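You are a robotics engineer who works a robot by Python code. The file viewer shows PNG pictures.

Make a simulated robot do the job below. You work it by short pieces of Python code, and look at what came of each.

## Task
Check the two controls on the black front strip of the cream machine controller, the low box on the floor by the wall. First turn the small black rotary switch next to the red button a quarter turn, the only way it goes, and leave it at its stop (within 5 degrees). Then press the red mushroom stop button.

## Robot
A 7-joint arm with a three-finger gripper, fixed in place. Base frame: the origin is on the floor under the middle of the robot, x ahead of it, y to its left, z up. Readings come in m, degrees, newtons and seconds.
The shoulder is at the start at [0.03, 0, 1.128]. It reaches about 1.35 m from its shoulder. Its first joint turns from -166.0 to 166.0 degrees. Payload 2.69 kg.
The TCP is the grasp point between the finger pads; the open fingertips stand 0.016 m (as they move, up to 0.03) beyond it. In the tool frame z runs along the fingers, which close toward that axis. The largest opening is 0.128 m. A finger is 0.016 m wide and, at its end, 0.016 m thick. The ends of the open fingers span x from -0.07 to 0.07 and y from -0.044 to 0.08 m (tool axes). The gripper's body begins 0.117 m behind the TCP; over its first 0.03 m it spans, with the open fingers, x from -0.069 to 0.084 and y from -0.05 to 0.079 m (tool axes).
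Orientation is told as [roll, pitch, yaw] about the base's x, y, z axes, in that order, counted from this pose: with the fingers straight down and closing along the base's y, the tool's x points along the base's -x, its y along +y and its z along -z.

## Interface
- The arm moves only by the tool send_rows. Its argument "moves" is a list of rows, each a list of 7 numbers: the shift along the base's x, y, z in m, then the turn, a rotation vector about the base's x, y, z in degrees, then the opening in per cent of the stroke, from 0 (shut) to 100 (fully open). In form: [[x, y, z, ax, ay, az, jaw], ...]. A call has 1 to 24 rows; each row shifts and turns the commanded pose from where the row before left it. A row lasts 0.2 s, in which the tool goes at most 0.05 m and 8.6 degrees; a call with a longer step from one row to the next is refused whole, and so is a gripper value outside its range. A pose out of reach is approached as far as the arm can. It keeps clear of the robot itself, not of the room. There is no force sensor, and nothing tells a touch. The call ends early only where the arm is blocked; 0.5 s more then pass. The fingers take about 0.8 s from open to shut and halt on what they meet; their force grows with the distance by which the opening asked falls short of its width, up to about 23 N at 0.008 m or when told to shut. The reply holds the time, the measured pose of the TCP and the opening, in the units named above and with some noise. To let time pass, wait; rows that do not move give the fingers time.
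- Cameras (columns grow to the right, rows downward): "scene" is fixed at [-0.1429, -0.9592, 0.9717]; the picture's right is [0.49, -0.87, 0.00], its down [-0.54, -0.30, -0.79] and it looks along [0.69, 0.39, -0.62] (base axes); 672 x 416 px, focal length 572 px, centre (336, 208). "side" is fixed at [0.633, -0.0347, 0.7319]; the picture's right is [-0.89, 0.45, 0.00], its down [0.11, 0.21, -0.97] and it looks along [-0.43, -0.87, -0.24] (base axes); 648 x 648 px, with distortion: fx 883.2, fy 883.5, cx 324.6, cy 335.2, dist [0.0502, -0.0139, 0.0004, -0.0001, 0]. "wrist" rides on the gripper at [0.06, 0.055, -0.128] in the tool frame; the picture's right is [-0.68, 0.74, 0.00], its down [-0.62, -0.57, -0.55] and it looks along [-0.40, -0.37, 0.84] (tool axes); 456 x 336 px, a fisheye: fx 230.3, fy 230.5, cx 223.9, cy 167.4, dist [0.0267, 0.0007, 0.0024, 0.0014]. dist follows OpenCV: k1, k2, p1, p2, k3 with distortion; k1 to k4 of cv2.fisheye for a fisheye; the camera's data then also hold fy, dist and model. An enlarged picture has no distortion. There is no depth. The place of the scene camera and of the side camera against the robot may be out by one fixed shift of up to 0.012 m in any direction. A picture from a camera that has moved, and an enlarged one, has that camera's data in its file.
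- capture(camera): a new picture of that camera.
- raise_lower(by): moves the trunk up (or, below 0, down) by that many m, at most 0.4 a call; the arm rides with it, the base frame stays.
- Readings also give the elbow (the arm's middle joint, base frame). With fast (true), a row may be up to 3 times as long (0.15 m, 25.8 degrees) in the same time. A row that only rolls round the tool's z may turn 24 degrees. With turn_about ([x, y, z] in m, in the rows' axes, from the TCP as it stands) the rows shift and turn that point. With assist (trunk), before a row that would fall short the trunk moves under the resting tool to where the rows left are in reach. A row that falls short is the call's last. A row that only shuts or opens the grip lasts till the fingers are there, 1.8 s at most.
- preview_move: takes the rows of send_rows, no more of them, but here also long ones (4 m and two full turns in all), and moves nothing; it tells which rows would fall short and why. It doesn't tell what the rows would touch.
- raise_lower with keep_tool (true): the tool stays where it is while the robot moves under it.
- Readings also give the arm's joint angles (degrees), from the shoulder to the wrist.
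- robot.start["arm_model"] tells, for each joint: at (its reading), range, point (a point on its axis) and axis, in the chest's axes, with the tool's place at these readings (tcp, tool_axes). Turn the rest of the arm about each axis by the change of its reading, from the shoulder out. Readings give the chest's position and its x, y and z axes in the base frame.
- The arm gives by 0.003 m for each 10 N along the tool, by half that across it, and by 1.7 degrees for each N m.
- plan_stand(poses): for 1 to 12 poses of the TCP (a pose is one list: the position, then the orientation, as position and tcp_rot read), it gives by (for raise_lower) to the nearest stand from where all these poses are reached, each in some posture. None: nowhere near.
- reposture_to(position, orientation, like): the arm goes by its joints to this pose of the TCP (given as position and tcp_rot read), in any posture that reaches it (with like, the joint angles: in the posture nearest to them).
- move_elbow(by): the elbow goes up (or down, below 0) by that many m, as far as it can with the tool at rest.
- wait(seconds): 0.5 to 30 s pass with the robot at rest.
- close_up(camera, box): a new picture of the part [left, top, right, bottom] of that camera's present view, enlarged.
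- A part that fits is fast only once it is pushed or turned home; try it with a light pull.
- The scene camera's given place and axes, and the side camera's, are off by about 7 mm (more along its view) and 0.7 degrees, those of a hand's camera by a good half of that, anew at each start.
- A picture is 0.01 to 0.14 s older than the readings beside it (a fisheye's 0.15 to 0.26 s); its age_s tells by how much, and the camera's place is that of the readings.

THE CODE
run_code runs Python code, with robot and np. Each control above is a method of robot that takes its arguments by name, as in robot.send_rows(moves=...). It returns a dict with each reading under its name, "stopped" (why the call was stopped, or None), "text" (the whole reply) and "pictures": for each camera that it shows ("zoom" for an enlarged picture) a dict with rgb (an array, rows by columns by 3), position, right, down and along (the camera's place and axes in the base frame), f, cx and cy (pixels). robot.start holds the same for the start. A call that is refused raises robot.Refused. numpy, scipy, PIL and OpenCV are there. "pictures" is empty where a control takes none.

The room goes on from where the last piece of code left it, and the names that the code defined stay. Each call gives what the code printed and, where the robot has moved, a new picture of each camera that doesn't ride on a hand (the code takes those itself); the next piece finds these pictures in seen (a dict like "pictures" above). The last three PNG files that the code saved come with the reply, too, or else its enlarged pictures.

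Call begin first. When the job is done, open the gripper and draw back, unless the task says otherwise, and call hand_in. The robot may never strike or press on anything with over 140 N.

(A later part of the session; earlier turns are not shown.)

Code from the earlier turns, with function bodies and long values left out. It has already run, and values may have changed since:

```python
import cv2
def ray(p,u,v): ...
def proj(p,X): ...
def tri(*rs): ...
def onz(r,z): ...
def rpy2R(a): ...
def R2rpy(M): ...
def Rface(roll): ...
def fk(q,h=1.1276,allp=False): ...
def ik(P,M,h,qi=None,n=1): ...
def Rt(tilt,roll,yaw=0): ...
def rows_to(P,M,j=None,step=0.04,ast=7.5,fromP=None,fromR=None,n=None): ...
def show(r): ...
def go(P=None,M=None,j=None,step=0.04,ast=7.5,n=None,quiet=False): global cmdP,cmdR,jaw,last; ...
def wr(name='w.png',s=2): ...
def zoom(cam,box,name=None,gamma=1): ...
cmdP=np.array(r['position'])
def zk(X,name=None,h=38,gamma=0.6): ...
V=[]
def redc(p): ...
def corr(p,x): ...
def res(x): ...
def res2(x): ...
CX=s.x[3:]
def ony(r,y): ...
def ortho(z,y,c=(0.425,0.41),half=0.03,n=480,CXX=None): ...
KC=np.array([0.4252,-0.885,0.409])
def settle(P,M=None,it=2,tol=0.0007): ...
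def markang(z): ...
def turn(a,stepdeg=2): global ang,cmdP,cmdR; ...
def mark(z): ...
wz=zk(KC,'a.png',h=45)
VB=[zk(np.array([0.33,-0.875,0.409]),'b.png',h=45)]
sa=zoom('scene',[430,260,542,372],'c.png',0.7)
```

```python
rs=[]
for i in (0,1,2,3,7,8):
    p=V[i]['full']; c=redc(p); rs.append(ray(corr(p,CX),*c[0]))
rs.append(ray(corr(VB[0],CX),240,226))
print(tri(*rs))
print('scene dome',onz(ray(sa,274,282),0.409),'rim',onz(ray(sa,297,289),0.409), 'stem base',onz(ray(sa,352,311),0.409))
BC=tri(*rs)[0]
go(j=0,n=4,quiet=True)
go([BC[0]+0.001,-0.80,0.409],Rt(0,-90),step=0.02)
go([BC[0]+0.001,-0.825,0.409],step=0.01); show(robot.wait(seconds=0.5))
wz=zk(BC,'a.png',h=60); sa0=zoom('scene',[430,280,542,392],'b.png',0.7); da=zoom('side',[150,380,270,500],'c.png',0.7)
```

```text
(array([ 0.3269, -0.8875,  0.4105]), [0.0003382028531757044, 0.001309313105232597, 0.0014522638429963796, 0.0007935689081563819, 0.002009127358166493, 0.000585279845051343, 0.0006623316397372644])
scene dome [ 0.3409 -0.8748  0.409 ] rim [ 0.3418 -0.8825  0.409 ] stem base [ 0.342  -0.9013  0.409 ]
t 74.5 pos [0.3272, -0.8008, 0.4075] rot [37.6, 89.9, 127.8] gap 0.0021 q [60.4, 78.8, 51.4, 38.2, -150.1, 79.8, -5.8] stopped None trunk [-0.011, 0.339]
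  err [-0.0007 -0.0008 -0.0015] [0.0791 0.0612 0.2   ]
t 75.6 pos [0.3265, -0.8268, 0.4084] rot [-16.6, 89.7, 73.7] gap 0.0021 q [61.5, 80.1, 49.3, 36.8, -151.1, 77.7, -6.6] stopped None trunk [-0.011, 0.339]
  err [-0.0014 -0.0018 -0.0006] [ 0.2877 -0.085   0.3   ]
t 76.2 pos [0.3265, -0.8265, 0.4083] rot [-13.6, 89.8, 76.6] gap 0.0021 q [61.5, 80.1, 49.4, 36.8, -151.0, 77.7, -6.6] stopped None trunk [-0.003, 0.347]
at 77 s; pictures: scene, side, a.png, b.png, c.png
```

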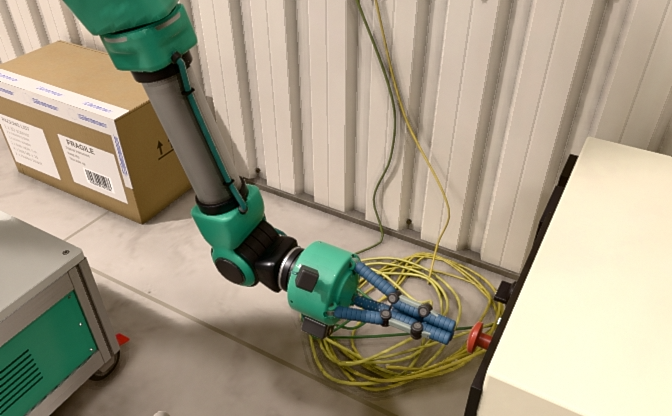

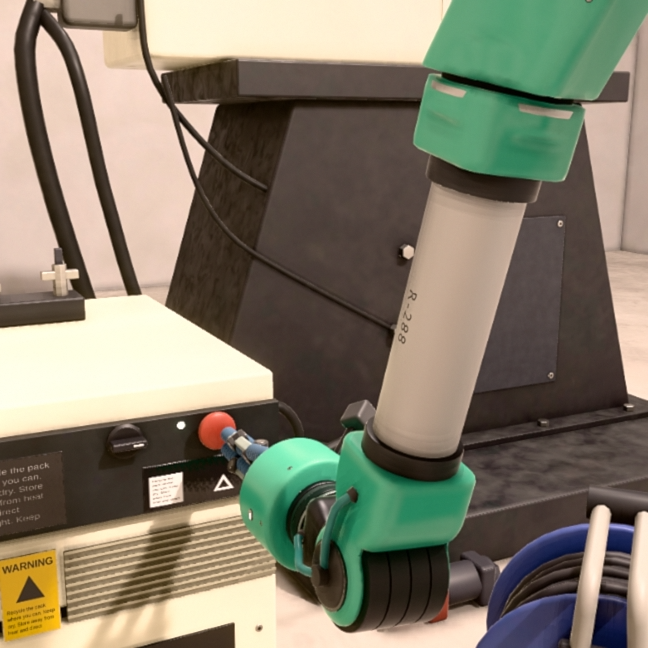

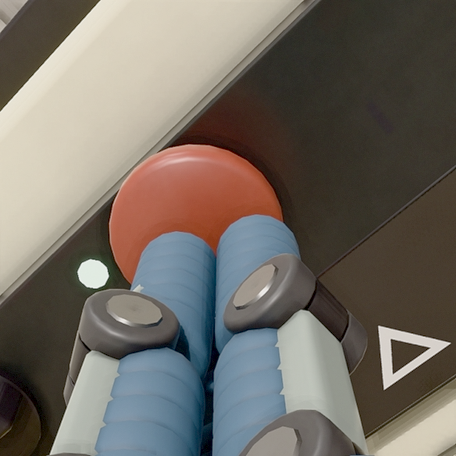

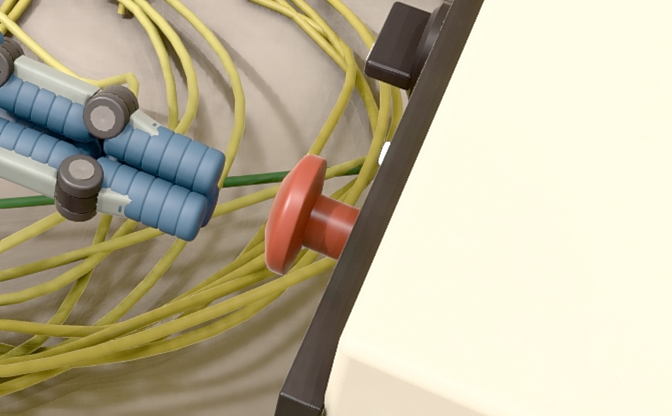

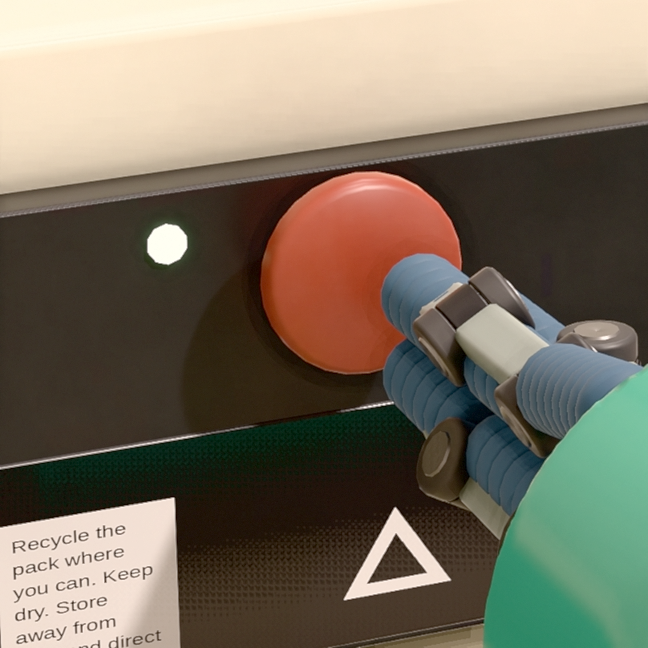

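```python
def btn(name=None):
    z=zoom('scene',[430,280,542,392],name,0.7)
    a=z['rgb'].astype(float); m=((a[...,0]>1.8*a[...,1])&(a[...,0]>70)&(a[...,0]>1.8*a[...,2]))
    m=cv2.morphologyEx(m.astype('uint8'),cv2.MORPH_OPEN,np.ones((3,3)))
    ys,xs=np.nonzero(m); k=ys>ys.max()-5; k2=ys<ys.min()+5
    return onz(ray(z,xs[k].mean(),ys[k].mean()),0.409)[1].round(4),onz(ray(z,xs[k2].mean(),ys[k2].mean()),0.409)[1].round(4)
def lamp():
    z=zoom('side',[150,380,270,500]); return z['rgb'][238:250,161:173].mean((0,1)).round()
print(btn(),lamp())
for y in (-0.838,-0.843,-0.847,-0.850,-0.853):
    go([0.330,y,0.4095],step=0.004,quiet=True); r=robot.wait(seconds=0.5)
    print(y,r['position'],r['finger_gap'],btn('b.png'),lamp())
da=zoom('side',[150,380,270,500],'c.png',0.7)
```

```text
(np.float64(-0.884), np.float64(-0.8789)) [255. 255. 237.]
-0.838 [0.3271, -0.8381, 0.4099] 0.0021 (np.float64(-0.8844), np.float64(-0.8789)) [255. 255. 237.]
-0.843 [0.3276, -0.843, 0.4095] 0.0021 (np.float64(-0.8845), np.float64(-0.8789)) [255. 255. 237.]
-0.847 [0.3274, -0.8466, 0.4098] 0.0021 (np.float64(-0.8844), np.float64(-0.879)) [255. 255. 237.]
-0.85 [0.3274, -0.8469, 0.4097] 0.0021 (np.float64(-0.8846), np.float64(-0.8792)) [255. 255. 237.]
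-0.853 [0.3276, -0.8515, 0.4097] 0.0021 (np.float64(-0.8902), np.float64(-0.8853)) [27. 22. 15.]
at 87 s; pictures: scene, side, b.png, c.png
```

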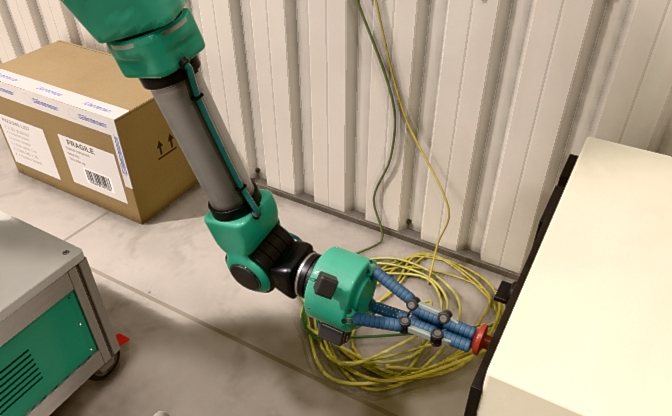

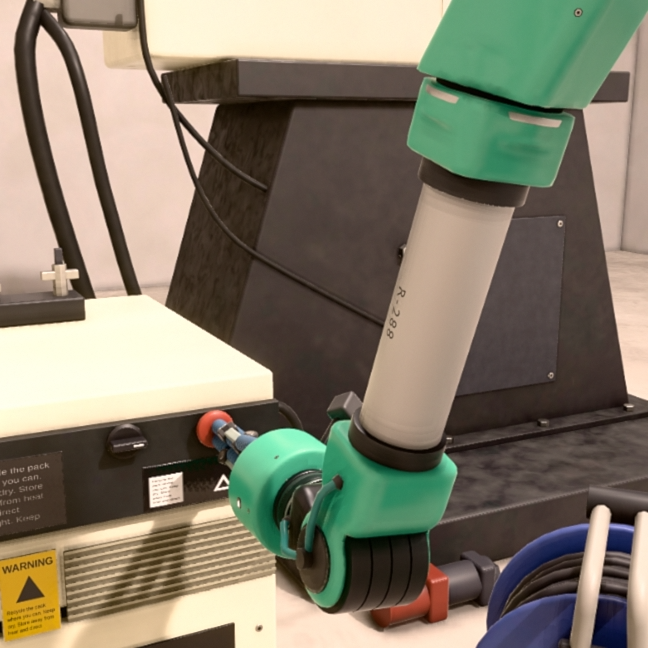

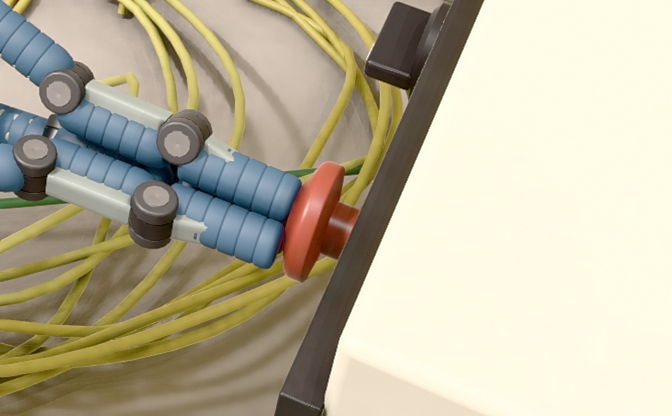

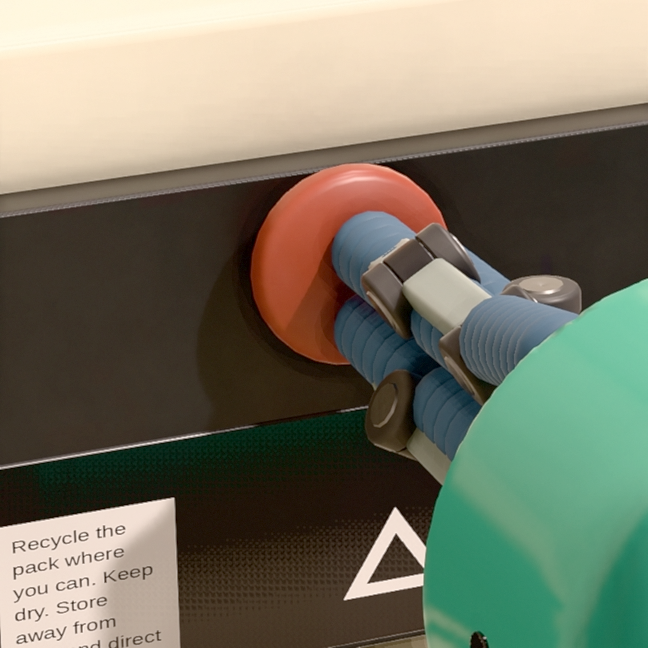

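```python
go([0.330,-0.855,0.4095],step=0.004,quiet=True); r=robot.wait(seconds=0.5); print(r['position'],btn(),lamp())
go([0.330,-0.82,0.4095],step=0.01,quiet=True); go([0.35,-0.75,0.42],step=0.02); robot.wait(seconds=1); print(btn(),lamp())
go([0.40,-0.72,0.44],j=100,step=0.02); robot.wait(seconds=1)
wz=zk(KC,'a.png',h=40); print(markang(wz)); print(btn('b.png'))
go([0.433,-0.62,0.53],Rt(20,-90)); go([0.44,-0.50,0.65],Rt(60,-60)); robot.wait(seconds=2)
print(btn('b.png'),lamp()); da=zoom('side',[80,380,280,520],'c.png',0.7)
```

```text
[0.3276, -0.8515, 0.4097] (np.float64(-0.8902), np.float64(-0.8853)) [27. 22. 15.]
t 90.1 pos [0.3484, -0.7498, 0.4191] rot [-11.9, 89.9, 78.3] gap 0.0021 q [55.9, 74.9, 54.4, 42.5, -145.9, 83.1, -4.5] stopped None trunk [-0.011, 0.339]
  err [-0.0016  0.0002 -0.0009] [ 0.0979 -0.0204  0.2   ]
(np.float64(-0.8902), np.float64(-0.8853)) [29. 23. 16.]
t 92.4 pos [0.3992, -0.7193, 0.4405] rot [-17.1, 89.8, 73.2] gap 0.1276 q [50.0, 72.0, 55.0, 44.7, -140.0, 83.4, -5.2] stopped None trunk [-0.011, 0.339]
  err [-0.0008  0.0007  0.0005] [ 0.1913 -0.0583  0.3   ]
[(89.91, array([ 0.4175, -0.8835,  0.4087]), 0.0106), (89.83, array([ 0.4176, -0.8835,  0.4087]), 0.0105), (89.81, array([ 0.4177, -0.8835,  0.4087]), 0.0107), (89.81, array([ 0.4176, -0.8835,  0.4087]), 0.0108)]
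(np.float64(-0.8902), np.float64(-0.8853))
t 95.2 pos [0.4317, -0.6199, 0.5285] rot [-0.5, 70.2, 89.5] gap 0.1276 q [41.5, 47.8, 58.9, 69.0, -130.3, 67.4, -3.3] stopped None trunk [-0.011, 0.339]
  err [-0.0013  0.0001 -0.0015] [-0.2007 -0.1693 -0.0299]
t 97.5 pos [0.4389, -0.497, 0.6474] rot [-16.3, 25.6, 56.0] gap 0.1276 q [41.1, 21.3, 51.0, 93.7, -106.6, 23.2, 2.9] stopped None trunk [-0.021, 0.329]
  err [-0.0011  0.003  -0.0026] [-0.0504 -0.181  -0.2243]
(np.float64(-0.8902), np.float64(-0.8853)) [30. 23. 17.]
at 100 s; pictures: scene, side, a.png, b.png, c.png
```

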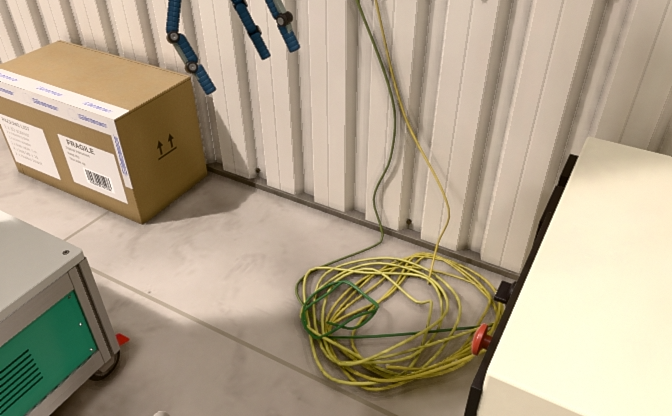

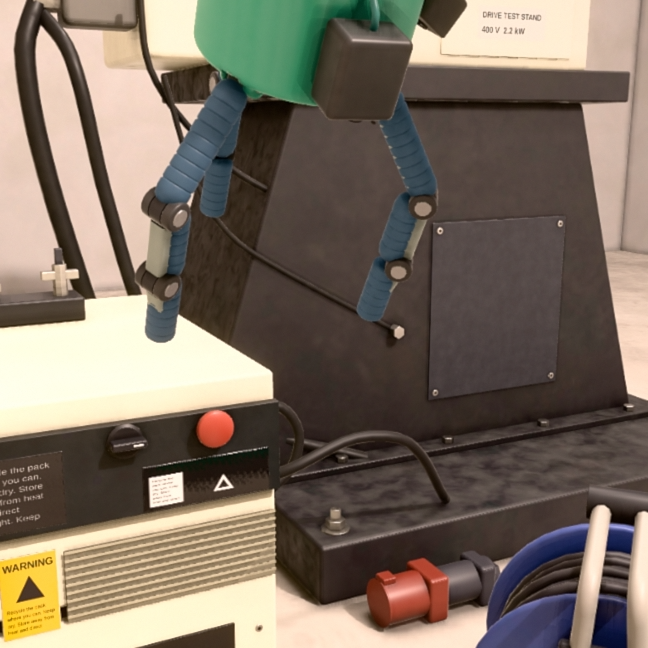

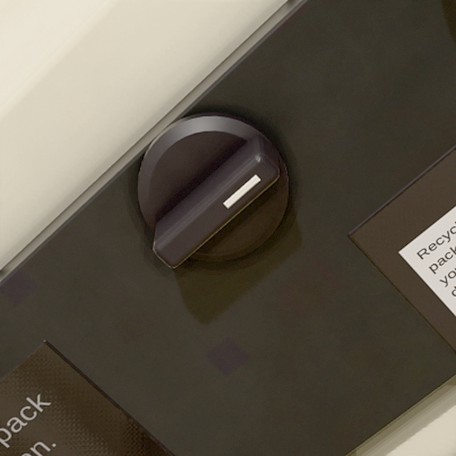

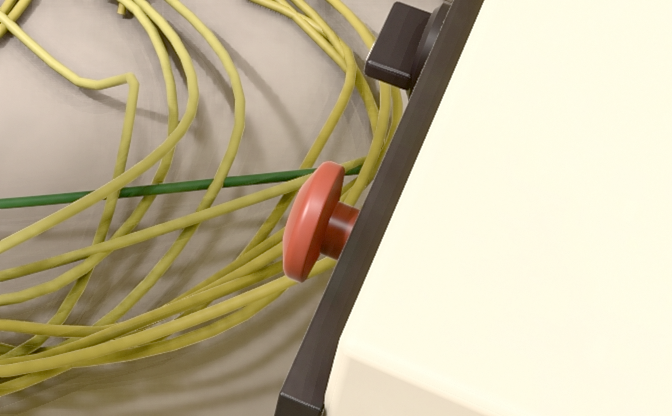

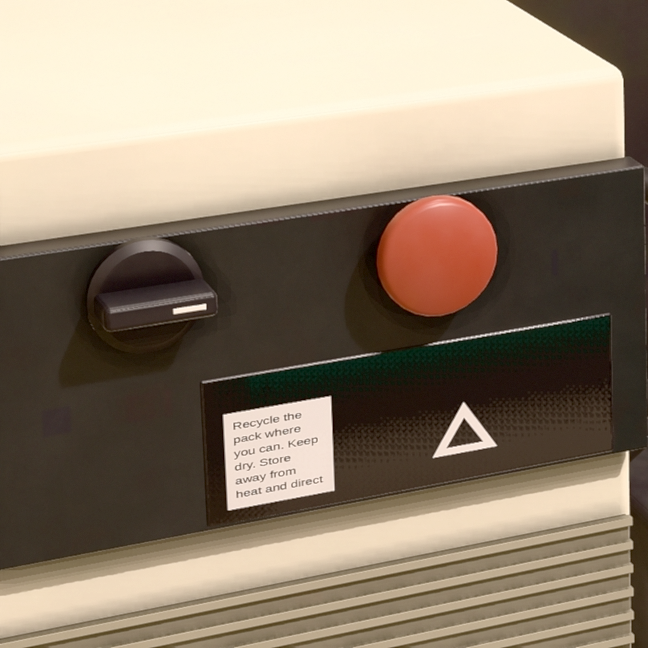

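Request:
hand_in()

```text
Handed in.
```

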